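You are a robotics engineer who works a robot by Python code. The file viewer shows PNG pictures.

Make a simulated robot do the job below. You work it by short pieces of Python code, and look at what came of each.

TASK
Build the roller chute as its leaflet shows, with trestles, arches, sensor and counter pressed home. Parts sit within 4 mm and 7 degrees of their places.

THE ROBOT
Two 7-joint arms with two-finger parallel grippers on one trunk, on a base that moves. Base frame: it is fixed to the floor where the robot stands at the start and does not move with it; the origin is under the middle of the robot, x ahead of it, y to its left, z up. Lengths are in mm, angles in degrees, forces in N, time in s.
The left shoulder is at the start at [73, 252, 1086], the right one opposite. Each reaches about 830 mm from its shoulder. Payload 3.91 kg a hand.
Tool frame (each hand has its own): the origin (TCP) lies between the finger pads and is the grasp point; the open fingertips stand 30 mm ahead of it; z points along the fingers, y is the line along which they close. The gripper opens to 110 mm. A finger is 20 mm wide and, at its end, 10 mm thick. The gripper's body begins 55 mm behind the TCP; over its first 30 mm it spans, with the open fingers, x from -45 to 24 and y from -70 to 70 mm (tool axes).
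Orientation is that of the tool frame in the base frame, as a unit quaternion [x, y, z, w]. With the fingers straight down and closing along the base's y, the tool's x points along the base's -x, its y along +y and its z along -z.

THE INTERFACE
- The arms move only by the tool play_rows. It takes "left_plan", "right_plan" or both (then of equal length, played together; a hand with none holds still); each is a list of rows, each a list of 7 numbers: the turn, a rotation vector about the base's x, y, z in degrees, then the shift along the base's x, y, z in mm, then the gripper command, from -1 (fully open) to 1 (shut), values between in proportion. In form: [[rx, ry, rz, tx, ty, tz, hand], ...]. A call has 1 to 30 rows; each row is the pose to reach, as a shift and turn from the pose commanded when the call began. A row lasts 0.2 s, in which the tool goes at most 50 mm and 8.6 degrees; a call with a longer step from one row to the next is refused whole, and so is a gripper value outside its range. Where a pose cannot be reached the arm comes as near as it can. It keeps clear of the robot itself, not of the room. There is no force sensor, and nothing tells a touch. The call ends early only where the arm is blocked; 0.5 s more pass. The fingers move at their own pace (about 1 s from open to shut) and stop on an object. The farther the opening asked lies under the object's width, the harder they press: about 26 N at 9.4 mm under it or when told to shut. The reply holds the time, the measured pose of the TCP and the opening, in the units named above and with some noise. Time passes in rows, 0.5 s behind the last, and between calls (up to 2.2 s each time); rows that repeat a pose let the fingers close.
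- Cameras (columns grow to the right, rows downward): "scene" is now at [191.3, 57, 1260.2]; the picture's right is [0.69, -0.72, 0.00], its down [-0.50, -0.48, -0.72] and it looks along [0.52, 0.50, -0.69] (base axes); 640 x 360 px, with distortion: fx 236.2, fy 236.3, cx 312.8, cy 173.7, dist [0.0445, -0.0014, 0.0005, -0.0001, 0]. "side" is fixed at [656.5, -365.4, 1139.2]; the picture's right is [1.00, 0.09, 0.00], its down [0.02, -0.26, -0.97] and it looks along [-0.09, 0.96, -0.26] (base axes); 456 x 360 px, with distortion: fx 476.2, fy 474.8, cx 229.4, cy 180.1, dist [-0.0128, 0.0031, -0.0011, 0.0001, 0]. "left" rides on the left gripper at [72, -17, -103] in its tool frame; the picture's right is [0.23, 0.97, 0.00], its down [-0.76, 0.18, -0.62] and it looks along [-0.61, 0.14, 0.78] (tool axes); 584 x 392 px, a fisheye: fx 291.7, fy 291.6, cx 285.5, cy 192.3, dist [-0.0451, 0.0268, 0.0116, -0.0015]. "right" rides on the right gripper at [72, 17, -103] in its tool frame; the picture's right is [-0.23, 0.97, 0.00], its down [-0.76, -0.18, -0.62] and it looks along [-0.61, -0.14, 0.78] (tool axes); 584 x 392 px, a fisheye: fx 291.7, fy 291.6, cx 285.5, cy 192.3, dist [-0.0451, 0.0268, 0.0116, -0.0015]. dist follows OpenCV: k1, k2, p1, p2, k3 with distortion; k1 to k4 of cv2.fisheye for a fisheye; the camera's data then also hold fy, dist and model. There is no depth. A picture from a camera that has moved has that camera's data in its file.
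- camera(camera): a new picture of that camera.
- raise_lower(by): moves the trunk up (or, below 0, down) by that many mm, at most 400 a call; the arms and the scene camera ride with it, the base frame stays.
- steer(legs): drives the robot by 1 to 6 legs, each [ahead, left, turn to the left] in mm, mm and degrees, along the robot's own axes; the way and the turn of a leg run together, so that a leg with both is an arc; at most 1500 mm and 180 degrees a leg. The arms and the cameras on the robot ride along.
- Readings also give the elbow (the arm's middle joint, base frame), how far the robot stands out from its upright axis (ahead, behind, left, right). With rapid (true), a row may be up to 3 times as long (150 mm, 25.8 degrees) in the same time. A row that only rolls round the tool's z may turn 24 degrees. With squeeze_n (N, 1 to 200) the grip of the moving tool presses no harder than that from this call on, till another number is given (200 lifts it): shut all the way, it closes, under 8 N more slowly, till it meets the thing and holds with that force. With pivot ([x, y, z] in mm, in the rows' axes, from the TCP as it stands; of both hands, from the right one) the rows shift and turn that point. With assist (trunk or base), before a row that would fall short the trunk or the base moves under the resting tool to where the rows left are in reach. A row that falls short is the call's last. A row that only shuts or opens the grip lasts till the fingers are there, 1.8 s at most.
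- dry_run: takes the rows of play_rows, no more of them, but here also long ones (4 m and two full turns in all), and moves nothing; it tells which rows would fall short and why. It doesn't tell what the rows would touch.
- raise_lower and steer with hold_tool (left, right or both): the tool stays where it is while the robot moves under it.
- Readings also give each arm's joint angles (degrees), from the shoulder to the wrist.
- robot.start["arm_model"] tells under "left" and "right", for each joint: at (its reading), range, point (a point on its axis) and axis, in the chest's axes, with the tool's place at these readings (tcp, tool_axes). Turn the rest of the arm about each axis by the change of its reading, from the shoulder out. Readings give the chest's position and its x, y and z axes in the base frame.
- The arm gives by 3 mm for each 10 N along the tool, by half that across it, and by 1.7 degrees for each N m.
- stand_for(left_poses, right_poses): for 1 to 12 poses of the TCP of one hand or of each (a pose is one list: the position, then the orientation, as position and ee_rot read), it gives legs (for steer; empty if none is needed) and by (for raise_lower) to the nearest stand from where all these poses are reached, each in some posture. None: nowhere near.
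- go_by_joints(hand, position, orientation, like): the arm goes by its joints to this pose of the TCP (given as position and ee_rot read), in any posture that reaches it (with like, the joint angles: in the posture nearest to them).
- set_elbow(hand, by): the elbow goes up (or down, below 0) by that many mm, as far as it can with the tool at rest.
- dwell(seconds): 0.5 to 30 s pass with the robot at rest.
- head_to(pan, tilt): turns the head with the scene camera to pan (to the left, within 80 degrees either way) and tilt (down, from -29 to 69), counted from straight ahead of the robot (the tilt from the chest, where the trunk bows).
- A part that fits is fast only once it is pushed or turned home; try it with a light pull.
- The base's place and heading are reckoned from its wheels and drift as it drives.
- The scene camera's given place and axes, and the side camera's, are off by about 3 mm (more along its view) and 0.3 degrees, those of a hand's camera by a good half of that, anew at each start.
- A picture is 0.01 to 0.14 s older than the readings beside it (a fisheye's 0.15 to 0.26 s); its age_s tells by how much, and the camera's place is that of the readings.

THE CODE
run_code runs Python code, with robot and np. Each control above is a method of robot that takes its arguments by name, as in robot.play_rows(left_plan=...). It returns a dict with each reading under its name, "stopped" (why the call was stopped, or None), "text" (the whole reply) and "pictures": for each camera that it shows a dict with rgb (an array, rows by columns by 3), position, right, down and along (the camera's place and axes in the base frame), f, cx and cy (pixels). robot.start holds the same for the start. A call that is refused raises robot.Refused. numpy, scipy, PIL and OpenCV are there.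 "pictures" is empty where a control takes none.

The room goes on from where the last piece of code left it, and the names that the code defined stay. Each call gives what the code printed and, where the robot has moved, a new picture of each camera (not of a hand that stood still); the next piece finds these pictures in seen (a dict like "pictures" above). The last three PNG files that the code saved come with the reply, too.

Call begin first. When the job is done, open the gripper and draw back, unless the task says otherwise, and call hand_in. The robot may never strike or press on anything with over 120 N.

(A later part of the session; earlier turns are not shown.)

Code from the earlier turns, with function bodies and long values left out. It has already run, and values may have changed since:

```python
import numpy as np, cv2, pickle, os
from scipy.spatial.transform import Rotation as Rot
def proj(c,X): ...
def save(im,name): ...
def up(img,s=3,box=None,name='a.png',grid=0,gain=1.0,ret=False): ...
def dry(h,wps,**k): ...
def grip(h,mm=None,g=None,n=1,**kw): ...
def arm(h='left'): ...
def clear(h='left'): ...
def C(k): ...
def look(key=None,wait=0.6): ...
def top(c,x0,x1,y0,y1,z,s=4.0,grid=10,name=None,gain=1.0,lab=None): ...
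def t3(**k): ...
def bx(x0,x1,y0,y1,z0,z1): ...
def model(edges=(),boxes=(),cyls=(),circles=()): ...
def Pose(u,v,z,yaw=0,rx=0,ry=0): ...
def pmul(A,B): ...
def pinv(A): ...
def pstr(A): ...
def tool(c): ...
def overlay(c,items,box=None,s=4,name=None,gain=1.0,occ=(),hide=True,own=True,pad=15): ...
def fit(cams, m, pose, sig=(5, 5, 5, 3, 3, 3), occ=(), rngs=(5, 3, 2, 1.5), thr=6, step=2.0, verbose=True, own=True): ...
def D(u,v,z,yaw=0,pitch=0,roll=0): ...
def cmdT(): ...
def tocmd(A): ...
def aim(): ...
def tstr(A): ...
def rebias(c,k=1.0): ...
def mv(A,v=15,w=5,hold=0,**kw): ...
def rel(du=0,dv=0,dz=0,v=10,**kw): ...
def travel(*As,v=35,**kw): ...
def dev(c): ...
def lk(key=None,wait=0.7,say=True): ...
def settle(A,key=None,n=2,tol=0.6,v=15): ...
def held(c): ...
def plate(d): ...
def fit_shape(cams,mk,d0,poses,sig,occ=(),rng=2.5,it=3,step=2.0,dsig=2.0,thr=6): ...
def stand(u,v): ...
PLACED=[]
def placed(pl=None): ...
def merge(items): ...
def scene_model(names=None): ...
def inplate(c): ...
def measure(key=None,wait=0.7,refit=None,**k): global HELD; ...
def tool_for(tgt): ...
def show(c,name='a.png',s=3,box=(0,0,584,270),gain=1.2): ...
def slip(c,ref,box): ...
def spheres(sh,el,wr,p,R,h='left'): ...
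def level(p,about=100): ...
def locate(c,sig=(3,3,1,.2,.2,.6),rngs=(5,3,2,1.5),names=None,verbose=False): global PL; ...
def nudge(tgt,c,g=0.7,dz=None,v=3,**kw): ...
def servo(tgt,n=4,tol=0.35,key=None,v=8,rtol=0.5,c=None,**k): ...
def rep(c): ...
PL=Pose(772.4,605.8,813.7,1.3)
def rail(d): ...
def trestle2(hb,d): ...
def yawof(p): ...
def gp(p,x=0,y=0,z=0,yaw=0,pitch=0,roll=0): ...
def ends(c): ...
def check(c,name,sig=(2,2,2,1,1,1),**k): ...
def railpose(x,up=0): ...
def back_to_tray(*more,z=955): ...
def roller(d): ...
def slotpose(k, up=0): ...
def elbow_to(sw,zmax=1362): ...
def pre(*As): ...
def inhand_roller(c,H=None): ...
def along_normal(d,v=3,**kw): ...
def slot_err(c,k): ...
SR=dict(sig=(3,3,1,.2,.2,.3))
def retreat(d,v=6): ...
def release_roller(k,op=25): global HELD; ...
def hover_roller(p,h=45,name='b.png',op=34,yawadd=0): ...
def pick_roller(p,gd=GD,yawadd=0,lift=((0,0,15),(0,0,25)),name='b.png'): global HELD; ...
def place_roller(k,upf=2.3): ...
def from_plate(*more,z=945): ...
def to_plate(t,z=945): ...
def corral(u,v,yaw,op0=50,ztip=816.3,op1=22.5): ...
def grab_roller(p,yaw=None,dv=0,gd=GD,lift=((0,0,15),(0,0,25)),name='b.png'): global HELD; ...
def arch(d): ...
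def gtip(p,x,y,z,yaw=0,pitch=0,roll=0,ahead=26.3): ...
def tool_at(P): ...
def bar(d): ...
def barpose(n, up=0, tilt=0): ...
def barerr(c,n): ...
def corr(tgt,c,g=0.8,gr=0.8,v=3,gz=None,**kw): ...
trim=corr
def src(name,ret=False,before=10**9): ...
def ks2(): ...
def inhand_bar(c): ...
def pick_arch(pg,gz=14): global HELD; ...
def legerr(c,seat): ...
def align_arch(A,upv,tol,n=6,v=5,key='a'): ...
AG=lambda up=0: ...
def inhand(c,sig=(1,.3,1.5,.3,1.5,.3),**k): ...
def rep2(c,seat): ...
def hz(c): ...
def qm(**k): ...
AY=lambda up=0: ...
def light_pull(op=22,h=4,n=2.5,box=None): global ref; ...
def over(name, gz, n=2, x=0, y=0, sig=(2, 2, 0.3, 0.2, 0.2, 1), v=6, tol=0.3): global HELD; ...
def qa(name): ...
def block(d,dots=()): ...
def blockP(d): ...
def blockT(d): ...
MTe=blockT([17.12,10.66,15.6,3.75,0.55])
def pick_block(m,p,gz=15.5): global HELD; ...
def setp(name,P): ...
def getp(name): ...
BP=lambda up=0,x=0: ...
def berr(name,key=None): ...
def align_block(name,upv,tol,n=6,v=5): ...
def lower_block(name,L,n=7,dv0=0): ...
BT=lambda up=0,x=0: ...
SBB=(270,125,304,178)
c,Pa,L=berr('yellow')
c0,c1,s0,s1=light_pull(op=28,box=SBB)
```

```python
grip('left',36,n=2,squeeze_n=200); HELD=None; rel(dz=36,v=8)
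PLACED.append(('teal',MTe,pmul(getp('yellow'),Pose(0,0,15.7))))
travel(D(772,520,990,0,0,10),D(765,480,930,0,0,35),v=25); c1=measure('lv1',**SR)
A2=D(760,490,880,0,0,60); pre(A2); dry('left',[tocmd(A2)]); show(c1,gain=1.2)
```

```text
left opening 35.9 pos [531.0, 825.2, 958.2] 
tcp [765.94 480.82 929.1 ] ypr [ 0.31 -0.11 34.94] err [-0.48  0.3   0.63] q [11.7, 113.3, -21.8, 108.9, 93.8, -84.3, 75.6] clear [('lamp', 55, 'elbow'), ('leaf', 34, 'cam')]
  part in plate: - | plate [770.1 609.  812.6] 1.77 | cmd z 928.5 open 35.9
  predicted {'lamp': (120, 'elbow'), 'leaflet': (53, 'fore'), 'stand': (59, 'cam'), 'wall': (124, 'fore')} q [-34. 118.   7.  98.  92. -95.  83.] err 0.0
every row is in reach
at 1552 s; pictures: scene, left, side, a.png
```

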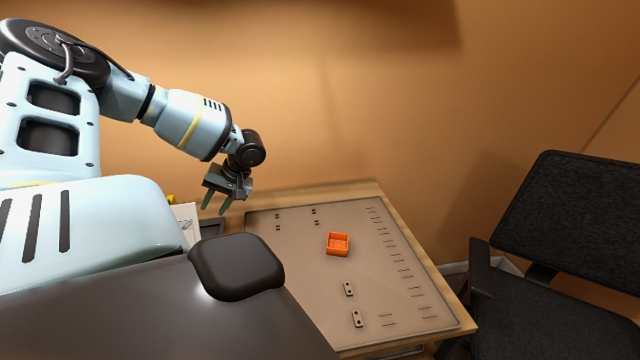

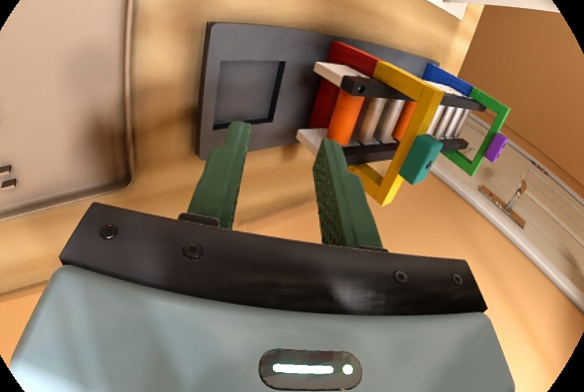

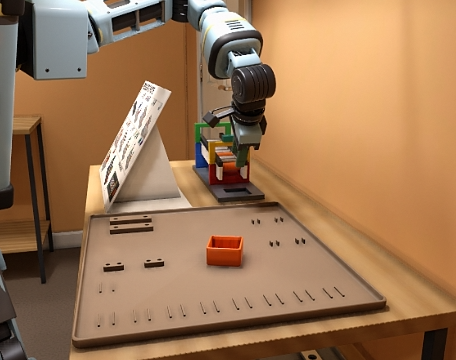

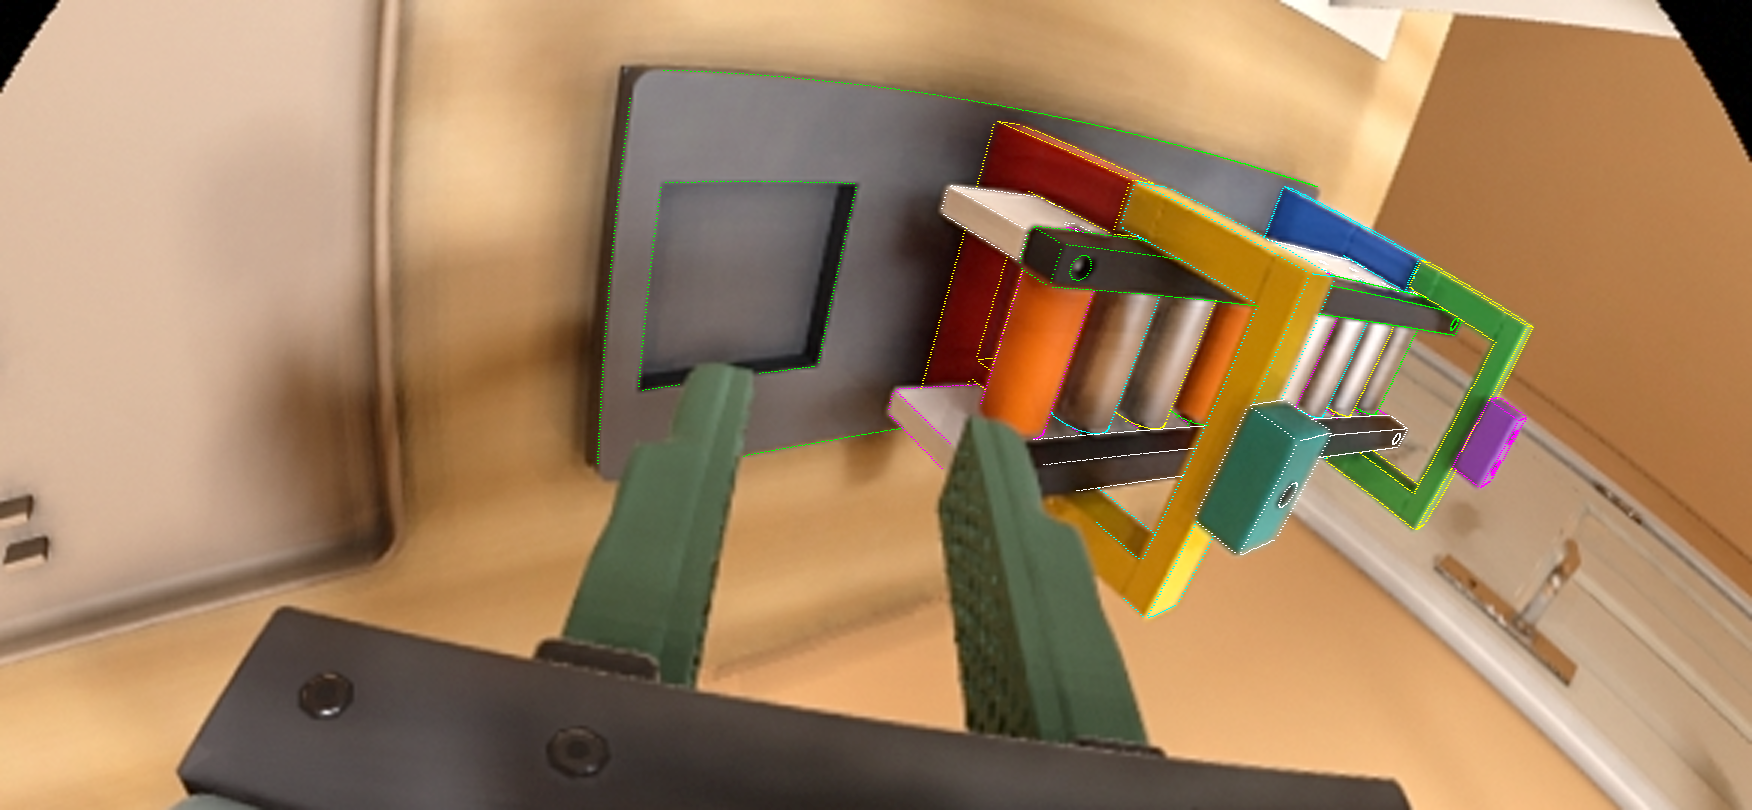

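```python
travel(A2,v=20); c2=measure('lv2',**SR)
ims=[]
for P_,w in((np.array([-48,-6,55.]),30),(np.array([-48,189,75.]),22)):
    x,y=proj(c2,PL[1].apply(P_)+PL[0]); ims.append(cv2.resize(up(c2,14,(x-w,y-w,x+w,y+w),ret=True,gain=1.4),(840,840),interpolation=cv2.INTER_CUBIC))
save(np.hstack(ims),'b.png'); show(c2,gain=1.2)
```

```text
elbow 1243 -> 1292 swivel 47 -> 26 
tcp [760.01 489.72 879.3 ] ypr [-0.25  0.17 60.17] err [-1.72 -0.12 -0.63] q [-33.5, 132.5, -6.7, 98.7, 104.8, -79.9, 81.0] clear [('leaf', 55, 'fore'), ('stan', 58, 'cam')]
  part in plate: - | plate [769.2 609.3 811.4] 1.81 | cmd z 879.9 open 35.9
at 1556 s; pictures: scene, left, side, b.png, a.png
```

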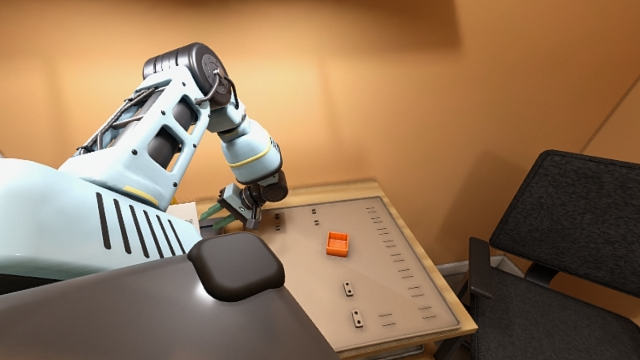

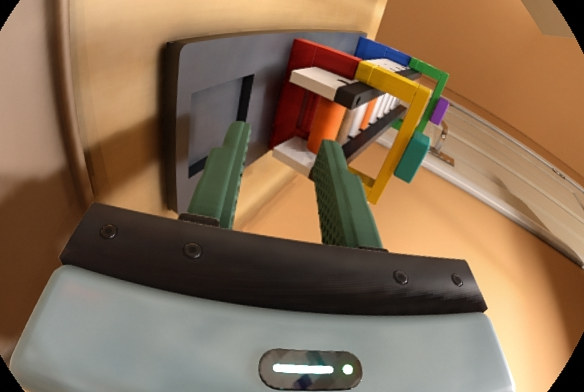

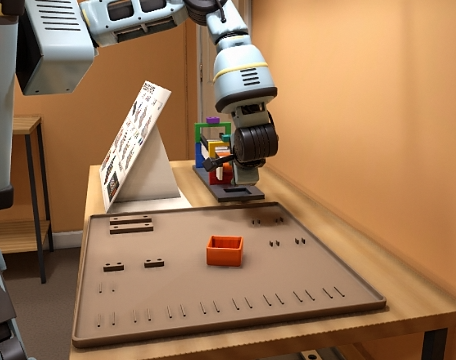

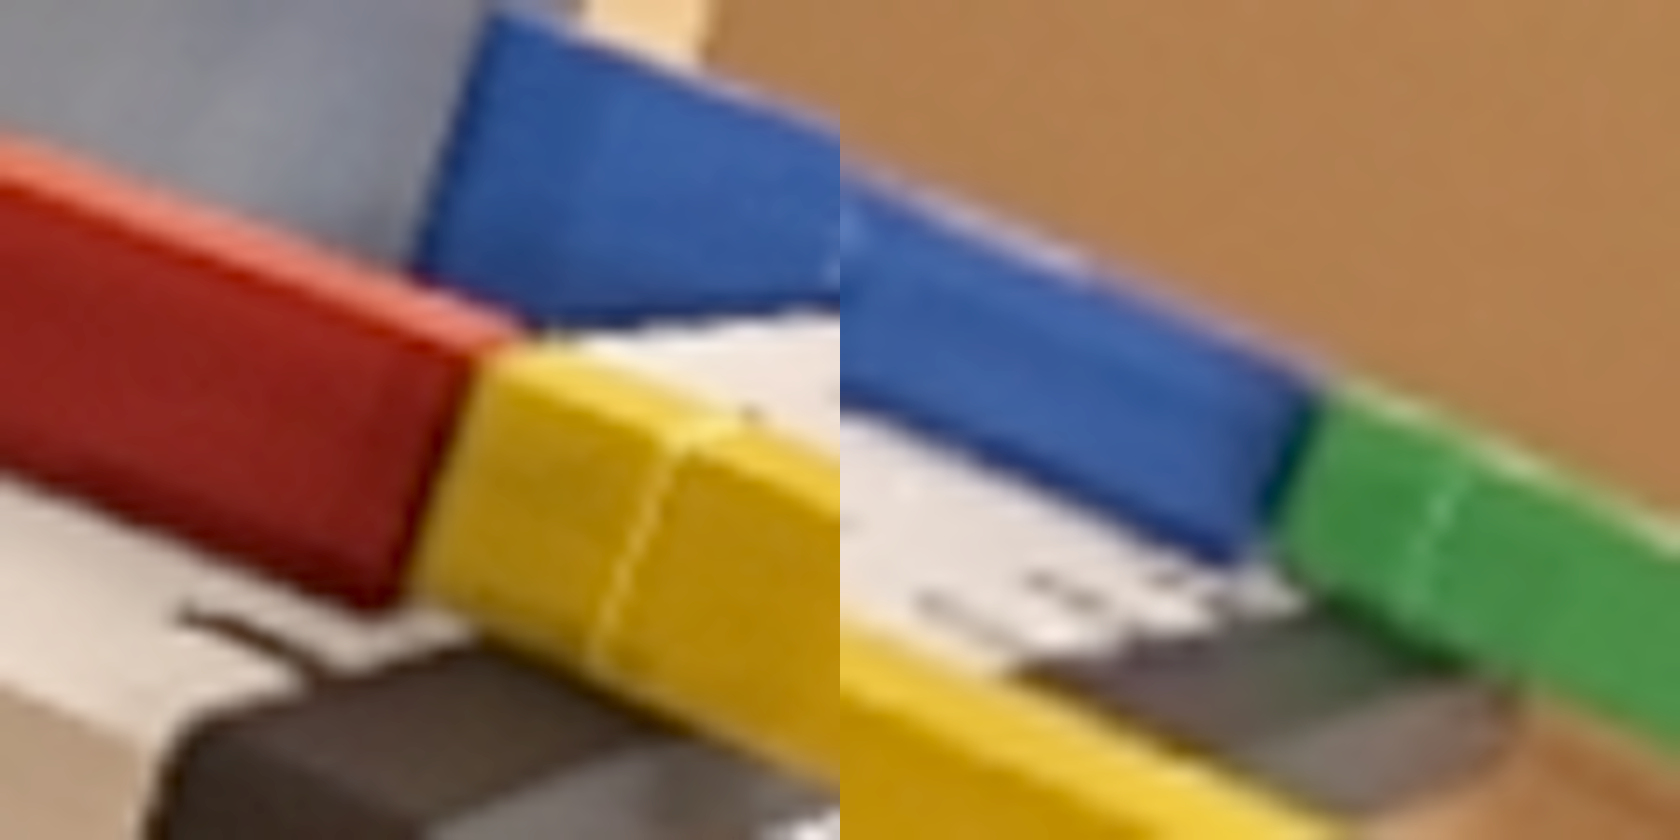

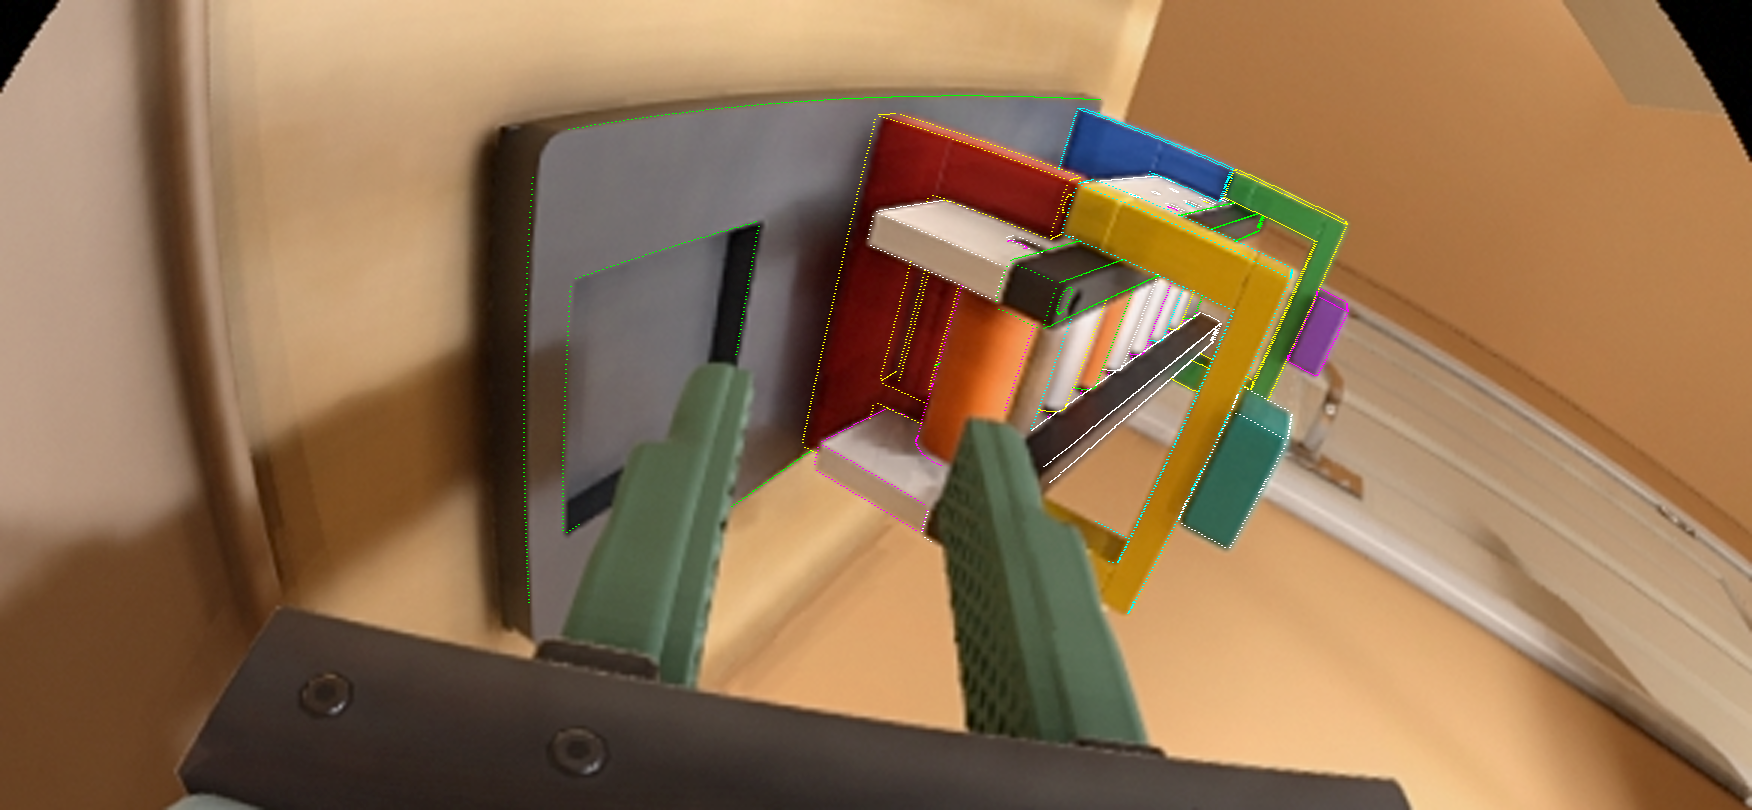

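```python
travel(D(765,470,925,0,0,35),D(765,380,930,0,0,10),D(700,230,915,-10),v=28); c1=lk('n1'); rebias(c1)
travel(D(668,162,900,-17),v=25); c2=lk('n2'); rebias(c2)
travel(D(640,110,895,-17,0,15),v=25); c3=lk('n3'); rebias(c3)
ims=[]
for c in(c1,c2,c3):
    x,y=proj(c,np.array([665,162,820.])); ims.append(cv2.resize(up(c,5,(x-65,max(0,y-65),x+65,max(0,y-65)+130),ret=True,gain=1.1),(650,650)))
save(np.hstack(ims),'a.png'); top(c2,615,715,112,212,833,s=8,name='b.png')
```

```text
tcp [701.49 230.82 915.3 ] ypr [-9.95 -0.21  0.25] err [-1.01  0.59 -0.01] q [-18.7, 127.1, 14.4, 108.5, 109.3, -51.2, 79.7] clear [('lamp', 62, 'elbow'), ('leaf', 70, 'fore')]
  tool p [700.57 229.89 915.22] ypr [-10.06  -0.23   0.13] dev [ 0.57 -0.11  0.22] [ 0.17  0.2  -0.06] open 35.9
tcp [668.46 163.07 900.1 ] ypr [-16.95  -0.12  -0.23] err [-1.47  0.72  0.02] q [-30.0, 135.9, 25.2, 103.4, 111.4, -49.5, 79.2] clear []
  tool p [667.92 163.05 899.97] ypr [-16.83  -0.22  -0.35] dev [-0.08  1.05 -0.03] [-0.28  0.31  0.17] open 35.9
tcp [641.4  109.34 895.3 ] ypr [-17.07   0.13  15.17] err [-0.61  0.04  0.19] q [-44.6, 147.2, 42.2, 88.8, 110.1, -71.3, 84.9] clear []
  tool p [641.06 108.57 895.47] ypr [-17.05   0.1   15.3 ] dev [ 1.06 -1.43  0.47] [ 0.26 -0.18 -0.05] open 35.9
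at 1568 s; pictures: scene, left, side, a.png, b.png
```

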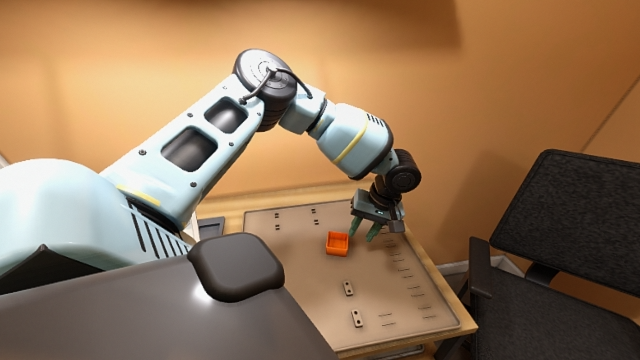

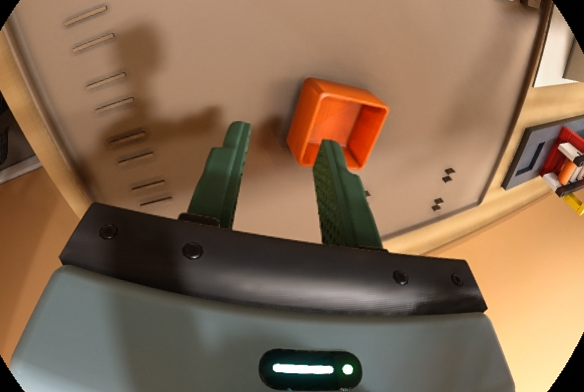

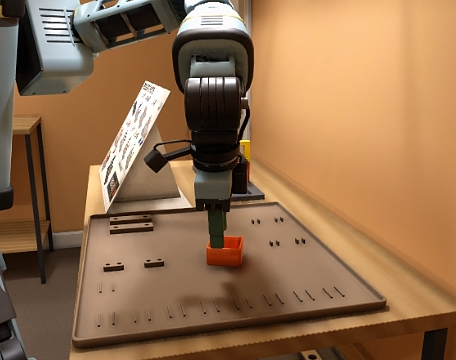

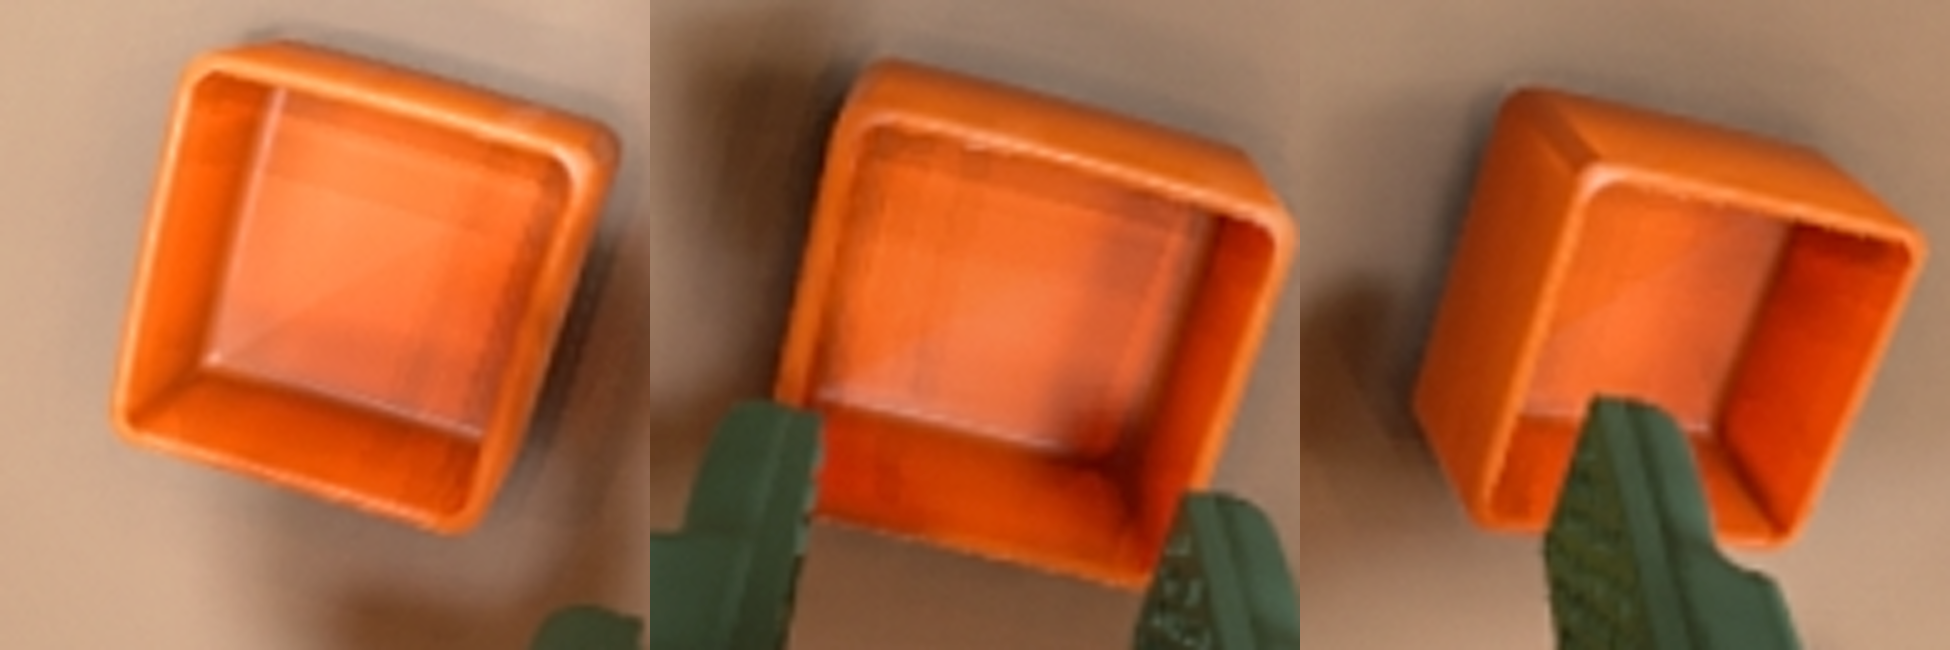

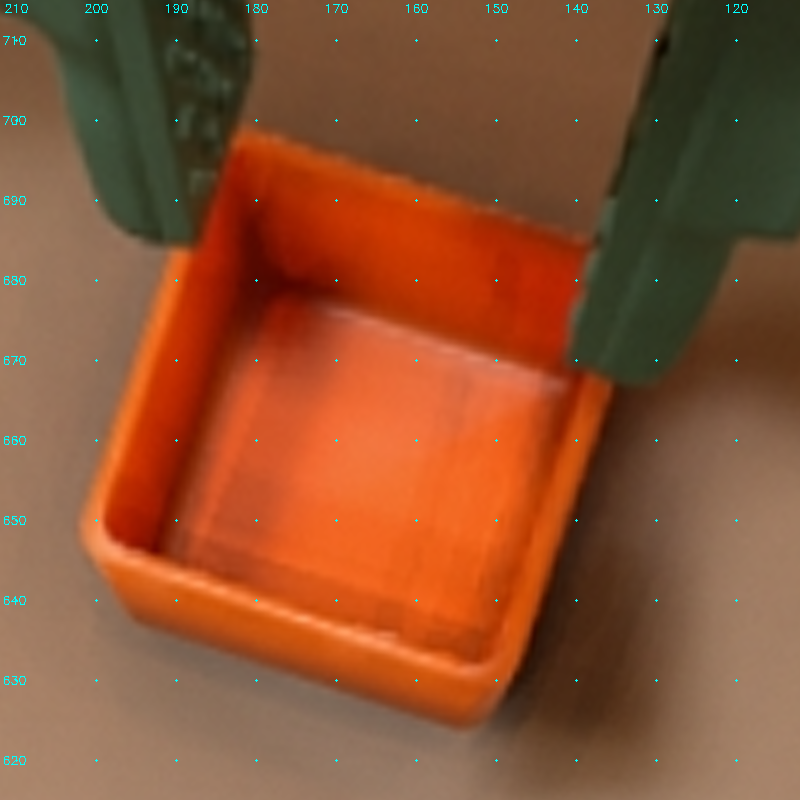

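```python
def binm(d):
    Lx,Ly,H,w,tb=d; r=5.0; E=[]
    for (a,b,z) in((Lx,Ly,0),(Lx-w,Ly-w,0),(Lx-tb,Ly-tb,-H)):
        for s in(1,-1):
            E.append((np.array([s*a,-b+r,z]),np.array([s*a,b-r,z]))); E.append((np.array([-a+r,s*b,z]),np.array([a-r,s*b,z])))
    B=[bx(-Lx+tb,Lx-tb,-Ly+tb,Ly-tb,-H,-H+2.5)]
    for s in(1,-1):
        B.append(bx(min(s*(Lx-tb),s*(Lx-w)),max(s*(Lx-tb),s*(Lx-w)),-Ly+tb,Ly-tb,-H,0)); B.append(bx(-Lx+tb,Lx-tb,min(s*(Ly-tb),s*(Ly-w)),max(s*(Ly-tb),s*(Ly-w)),-H,0))
    return model(E,B)
cs=[C(k) for k in('n1','n2','n3')]; d0=[28,28,30,2.5,0.3]
pn=fit(cs,binm(d0),Pose(664,166,833,-16),(3,3,3,.1,.1,2),rngs=(6,4,3,2),step=1.2,thr=4)
oN=fit_shape(cs,binm,d0,[pn]*3,(.7,.7,.5,.1,.1,.3),step=1.2,it=4,thr=4)
for p_ in oN[1]: print(pstr(p_))
ims=[]
for c,p_ in zip(cs,oN[1]):
    x,y=proj(c,np.array([665,164,820.])); ims.append(cv2.resize(overlay(c,[(binm(oN[0]),p_)],box=(x-65,max(0,y-65),x+66,max(0,y-65)+131),s=5),(650,650)))
save(np.hstack(ims),'a.png')
c2_=C('lv2'); 
for dep in(6,8,10): print(dep,proj(c2_,PL[1].apply([-20,-51.1,-dep])+PL[0]))
print(proj(c2_,PL[1].apply([-20,-51.1,0])+PL[0])); up(c2_,16,(225,70,265,115),'b.png',grid=5,gain=1.5)
```

```text
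fit p [663.13 166.99 836.29] yaw -18.35 ry 0.02 rx 0.00 | n 889 med 0.54 dx [-1.11  0.71  3.29  0.    0.02 -2.35] sd [0.1  0.09 0.21 0.1  0.1  0.28]
[27.91 27.92 29.83  2.28 -0.08]
[27.88 27.89 29.92  2.22 -0.08]
[27.86 27.88 30.02  2.19 -0.07]
[27.85 27.86 30.05  2.17 -0.07]
p [663.27 167.38 837.26] yaw -18.42 ry 0.07 rx -0.02
p [662.54 166.83 837.33] yaw -18.50 ry -0.01 rx 0.03
p [664.59 166.71 835.74] yaw -18.45 ry -0.01 rx -0.11
6 [243.9   82.94]
8 [241.69  82.12]
10 [239.5   81.31]
[250.66  85.46]
at 1568 s; pictures: a.png, b.png
```

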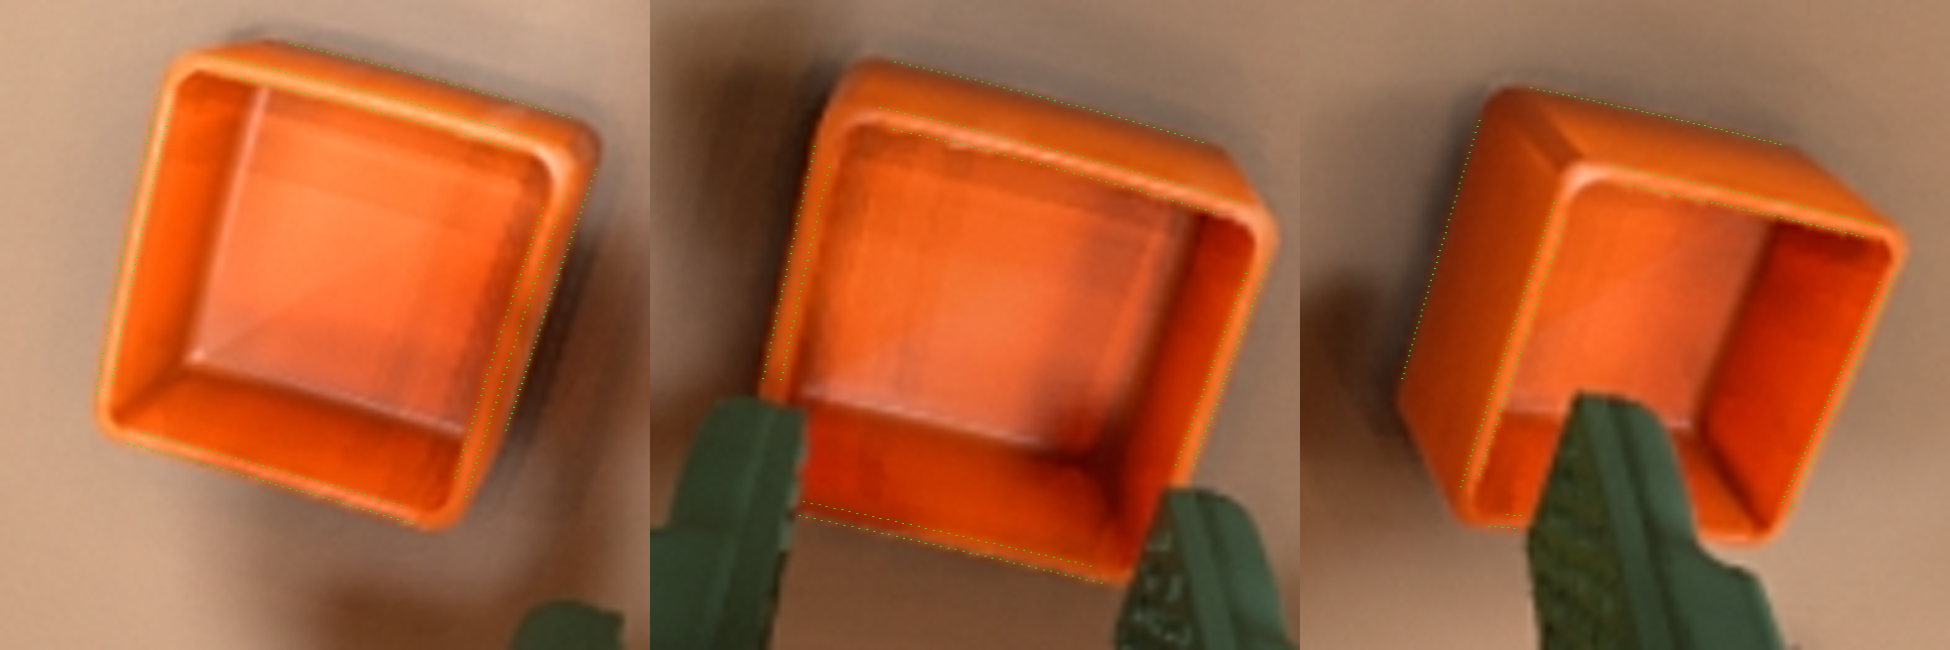

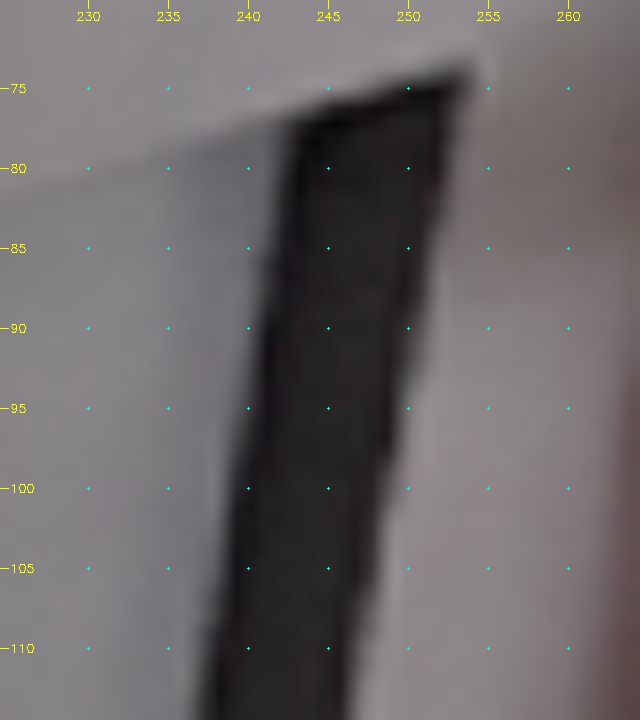

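```python
MN=binm([27.86,27.86,30.05,2.2,0]); pn=Pose(663.3,167,836.8,-18.45)
grip('left',18)
travel(gp(pn,0,-26.8,60),v=20); c=lk(); rebias(c); pn=fit(c,MN,pn,(2,2,.3,.1,.1,1),step=1.2,thr=4)
c=settle(gp(pn,0,-26.8,37),n=1,v=10); pn=fit(c,MN,pn,(2,2,.3,.1,.1,1),step=1.2,thr=4)
c=settle(gp(pn,0,-26.8,12),n=1,v=7)
for i in range(3):
    pn=fit(c,MN,pn,(2,2,.3,.1,.1,1),step=1.2,thr=4,verbose=False); h=pmul(pinv(tool(c)),pn); print(pstr(h))
    if abs(h[0][1]-26.8)<0.7 and abs(h[0][0])<1.5: break
    d=gp(pn,0,-26.8,12)[0]-c['P']; rel(0.7*d[0],0.7*d[1],0,v=2); c=look()
overlay(c,[(MN,pn)],box=(220,50,440,240),s=5,name='a.png'); arm()
```

```text
left opening 18.0 pos [571.4, 310.9, 894.9] 
  elbow 1240 -> 1240 swivel 51 -> 51 
  elbow 1230 -> 1277 swivel 59 -> 43 
tcp [653.45 141.15 896.  ] ypr [-18.79   0.23  -0.  ] err [-2.31 -1.16 -0.44] q [-34.2, 137.8, 30.3, 101.9, 109.4, -51.1, 81.2] clear []
  tool p [653.56 142.   896.75] ypr [-18.72   0.23  -0.  ] dev [-1.26  0.43 -0.05] [-0.08 -0.22 -0.27] open 18.0
fit p [662.74 166.55 836.64] yaw -18.47 ry -0.00 rx -0.02 | n 293 med 0.21 dx [-0.39 -0.6  -0.16 -0.02 -0.   -0.02] sd [0.14 0.13 0.27 0.1  0.1  0.34]
  settled p [654.6  140.6  873.77] ypr [-18.18   0.23   0.12] dev [ 0.35 -0.54  0.12] [ 0.05 -0.26  0.29] n 1
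fit p [663.51 166.2  836.65] yaw -18.57 ry -0.02 rx -0.04 | n 290 med 0.25 dx [ 0.85 -0.09  0.01 -0.02 -0.01 -0.1 ] sd [0.13 0.13 0.26 0.1  0.1  0.32]
  settled p [654.91 139.17 848.81] ypr [-18.76  -0.28   0.11] dev [-0.06 -1.63  0.14] [ 0.24  0.23 -0.19] n 1
p [ 0.89 27.7  12.17] yaw 179.91 ry 0.30 rx 179.82
p [ 1.11 26.41 11.34] yaw 179.81 ry 0.34 rx 179.76
q [-42.8, 137.2, 33.8, 98.6, 104.7, -49.1, 82.5] sh [ 366.52  480.42 1159.6 ] el [ 675.58  378.33 1235.09] wr [ 657.37  140.58 1039.04] tcp [655.45 141.73 848.  ]
at 1581 s; pictures: scene, left, side, a.png
```

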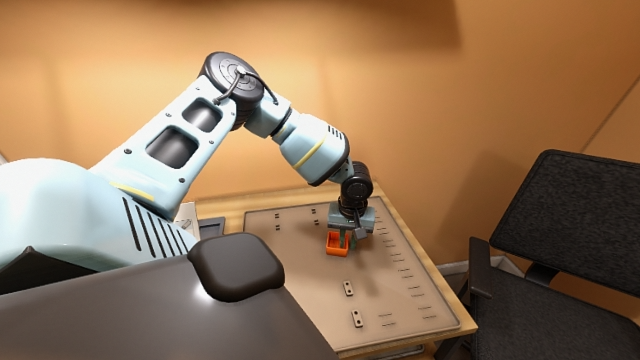

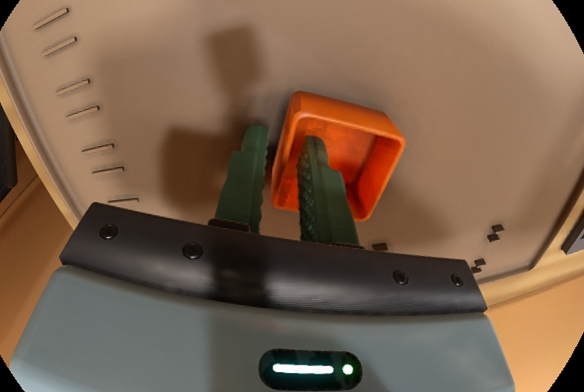

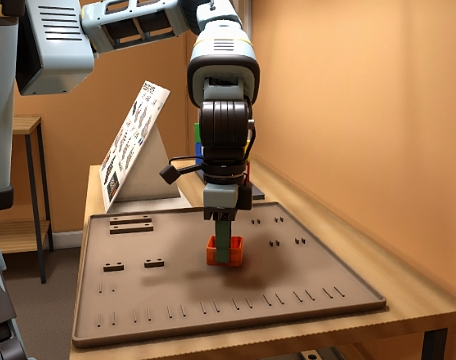

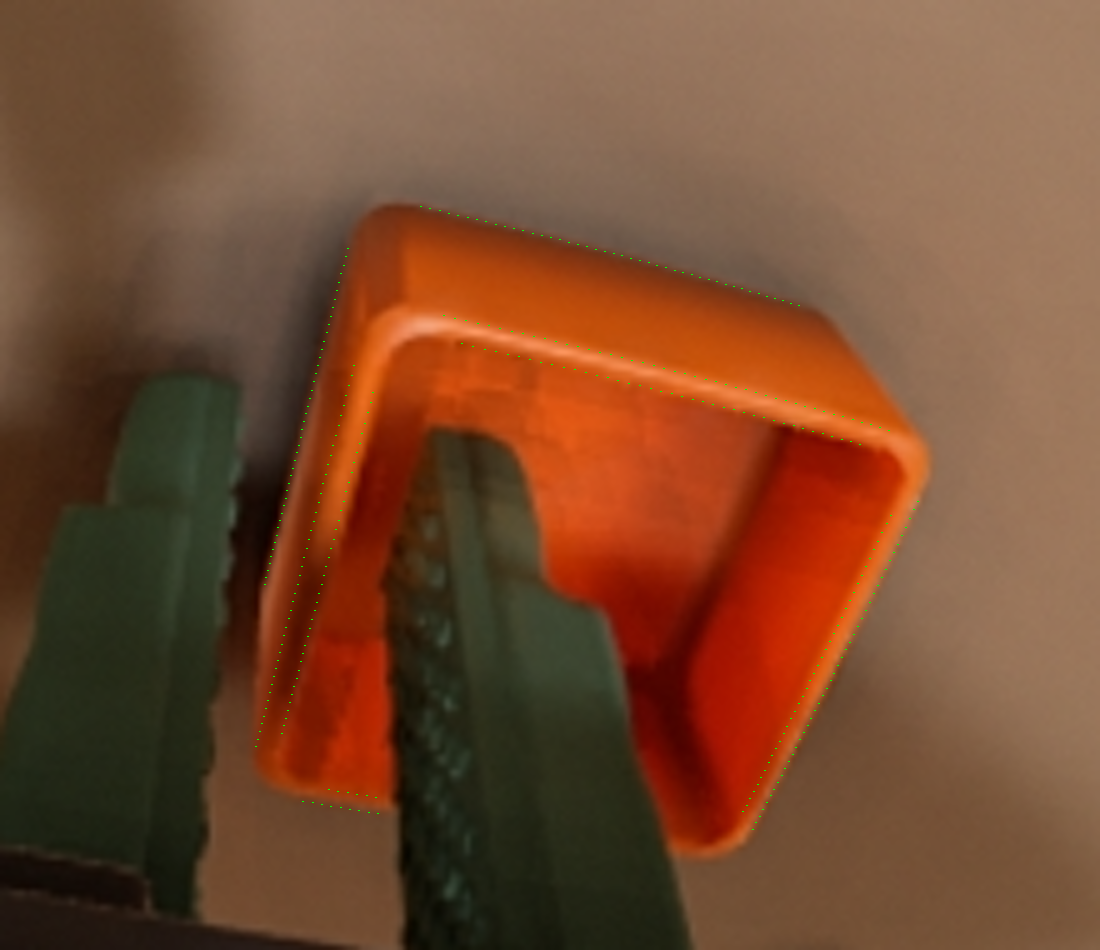

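```python
grip('left',7,n=2); grip('left',g=1,n=3); HELD=(MN,(np.array([h[0][0],26.7,h[0][2]]),Rot.from_euler('ZYX',[180,0,180],degrees=True)))
rel(dz=8,v=3); rel(dz=30,v=8); c=lk()
p2=fit(c,MN,held(c)[1],(1.5,1,1,1.5,1,1),step=1.2,thr=4); HELD=(MN,pmul(pinv(tool(c)),p2)); print('in hand',pstr(HELD[1]))
overlay(c,[held(c)],box=(220,50,440,240),s=5,name='a.png')
```

```text
left opening 7.9 pos [574.2, 346.4, 848.0] 
left opening 2.0 pos [574.2, 346.4, 847.9] 
  tool p [654.54 141.11 887.76] ypr [-18.69  -0.29   0.13] dev [-0.01  0.3   1.02] [ 0.14  0.12 -0.03] open 2.0
fit p [662.37 166.6  875.92] yaw -18.82 ry -0.30 rx -0.77 | n 218 med 0.20 dx [ 0.41 -0.08 -0.56 -0.9  -0.59 -0.13] sd [0.17 0.2  0.4  0.48 0.33 0.33]
in hand p [ 0.69 26.62 11.9 ] yaw -179.88 ry 0.59 rx 179.10
at 1586 s; pictures: scene, left, side, a.png
```

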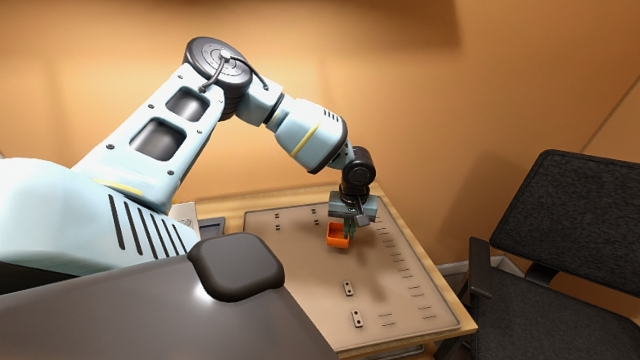

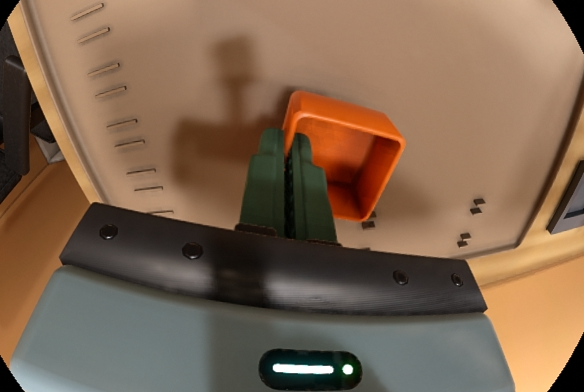

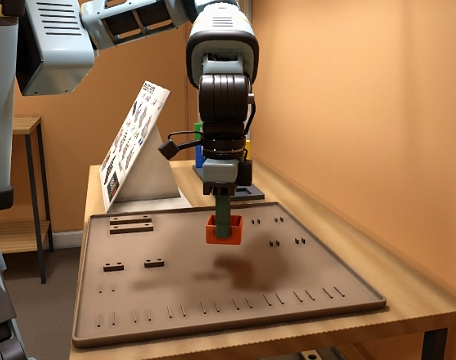

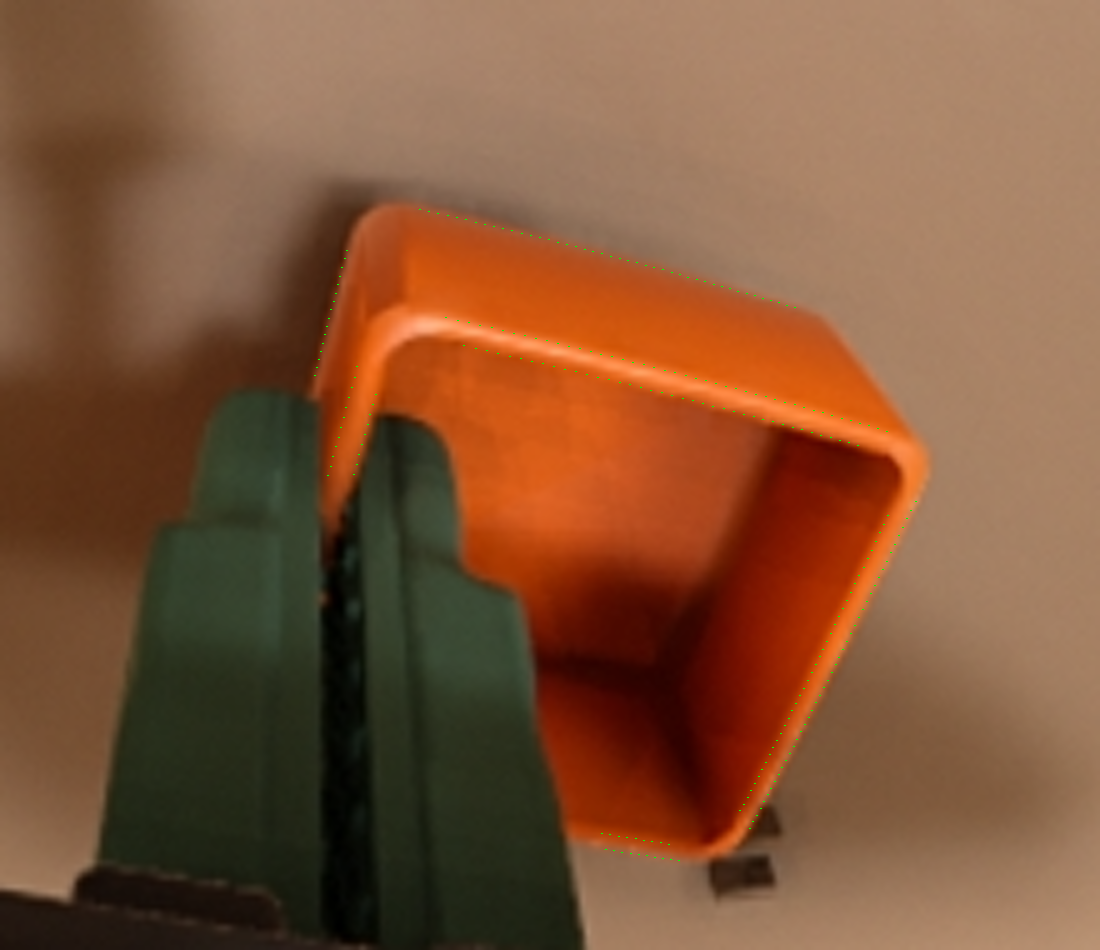

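```python
BN=lambda up=0,y=0: Pose(0,-80.4+y,24.6+up)
travel(D(720,230,905,-8),D(775,380,905,1),tool_for(BN(38,-25)),v=28); c=measure('bi0',**SR); print(clear())
mv(tool_for(BN(22,-8)),v=10); c=measure(**SR)
mv(tool_for(BN(14)),v=6)
for i in range(4):
    c=measure('bi1',**SR); d=pmul(pinv(BN(14)),inplate(c))
    if np.abs(d[0][:2]).max()<0.45 and abs(yawof(d))<0.4: break
    trim(BN(14),c,g=0.6,gr=0.5)
inhand(c,thr=4); print(clear()); show(c,box=(180,20,480,240),s=4.5,gain=1.2)
```

```text
elbow 1240 -> 1313 swivel 60 -> 37 
tcp [774.99 476.98 885.8 ] ypr [ 2.08 -0.46  0.67] err [-1.23 -1.74  0.24] q [21.0, 121.8, -48.6, 109.3, 117.8, -36.7, 52.6] clear [('lamp', 58, 'elbow'), ('leaf', 61, 'cam')]
  part in plate: p [  -0.67 -104.5    61.22] yaw 0.26 ry -0.28 rx -0.14 | plate [770.  608.5 813. ] 1.76 | cmd z 885.6 open 2.0
{'lamp': (59, 'elbow'), 'leaflet': (63, 'cam'), 'stand': (93, 'finger'), 'wall': (113, 'fore')}
  part in plate: p [  0.66 -88.57  46.96] yaw -0.28 ry 0.35 rx -0.01 | plate [769.5 608.6 813.3] 1.84 | cmd z 870.9 open 2.0
  part in plate: p [ -0.7  -80.36  38.37] yaw 0.20 ry -0.28 rx -0.10 | plate [768.9 608.7 813.5] 1.96 | cmd z 862.5 open 2.0
  part in plate: p [ -0.65 -80.34  38.31] yaw 0.18 ry -0.31 rx -0.11 | plate [768.8 608.7 813.7] 1.97 | cmd z 862.6 open 2.0
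  part in plate: p [ -0.48 -80.37  38.74] yaw 0.15 ry 0.31 rx -0.05 | plate [768.9 609.  812.5] 1.96 | cmd z 862.8 open 2.0
  part in plate: p [  0.46 -80.63  38.36] yaw 0.20 ry 0.25 rx -0.07 | plate [769.  607.6 813.4] 1.94 | cmd z 862.7 open 2.0
   in-hand change [-0.14  0.03 -0.  ] [-0.06  0.42  0.03]
{'lamp': (70, 'elbow'), 'leaflet': (65, 'fore'), 'stand': (82, 'cam'), 'wall': (113, 'fore')}
at 1601 s; pictures: scene, left, side, a.png
```

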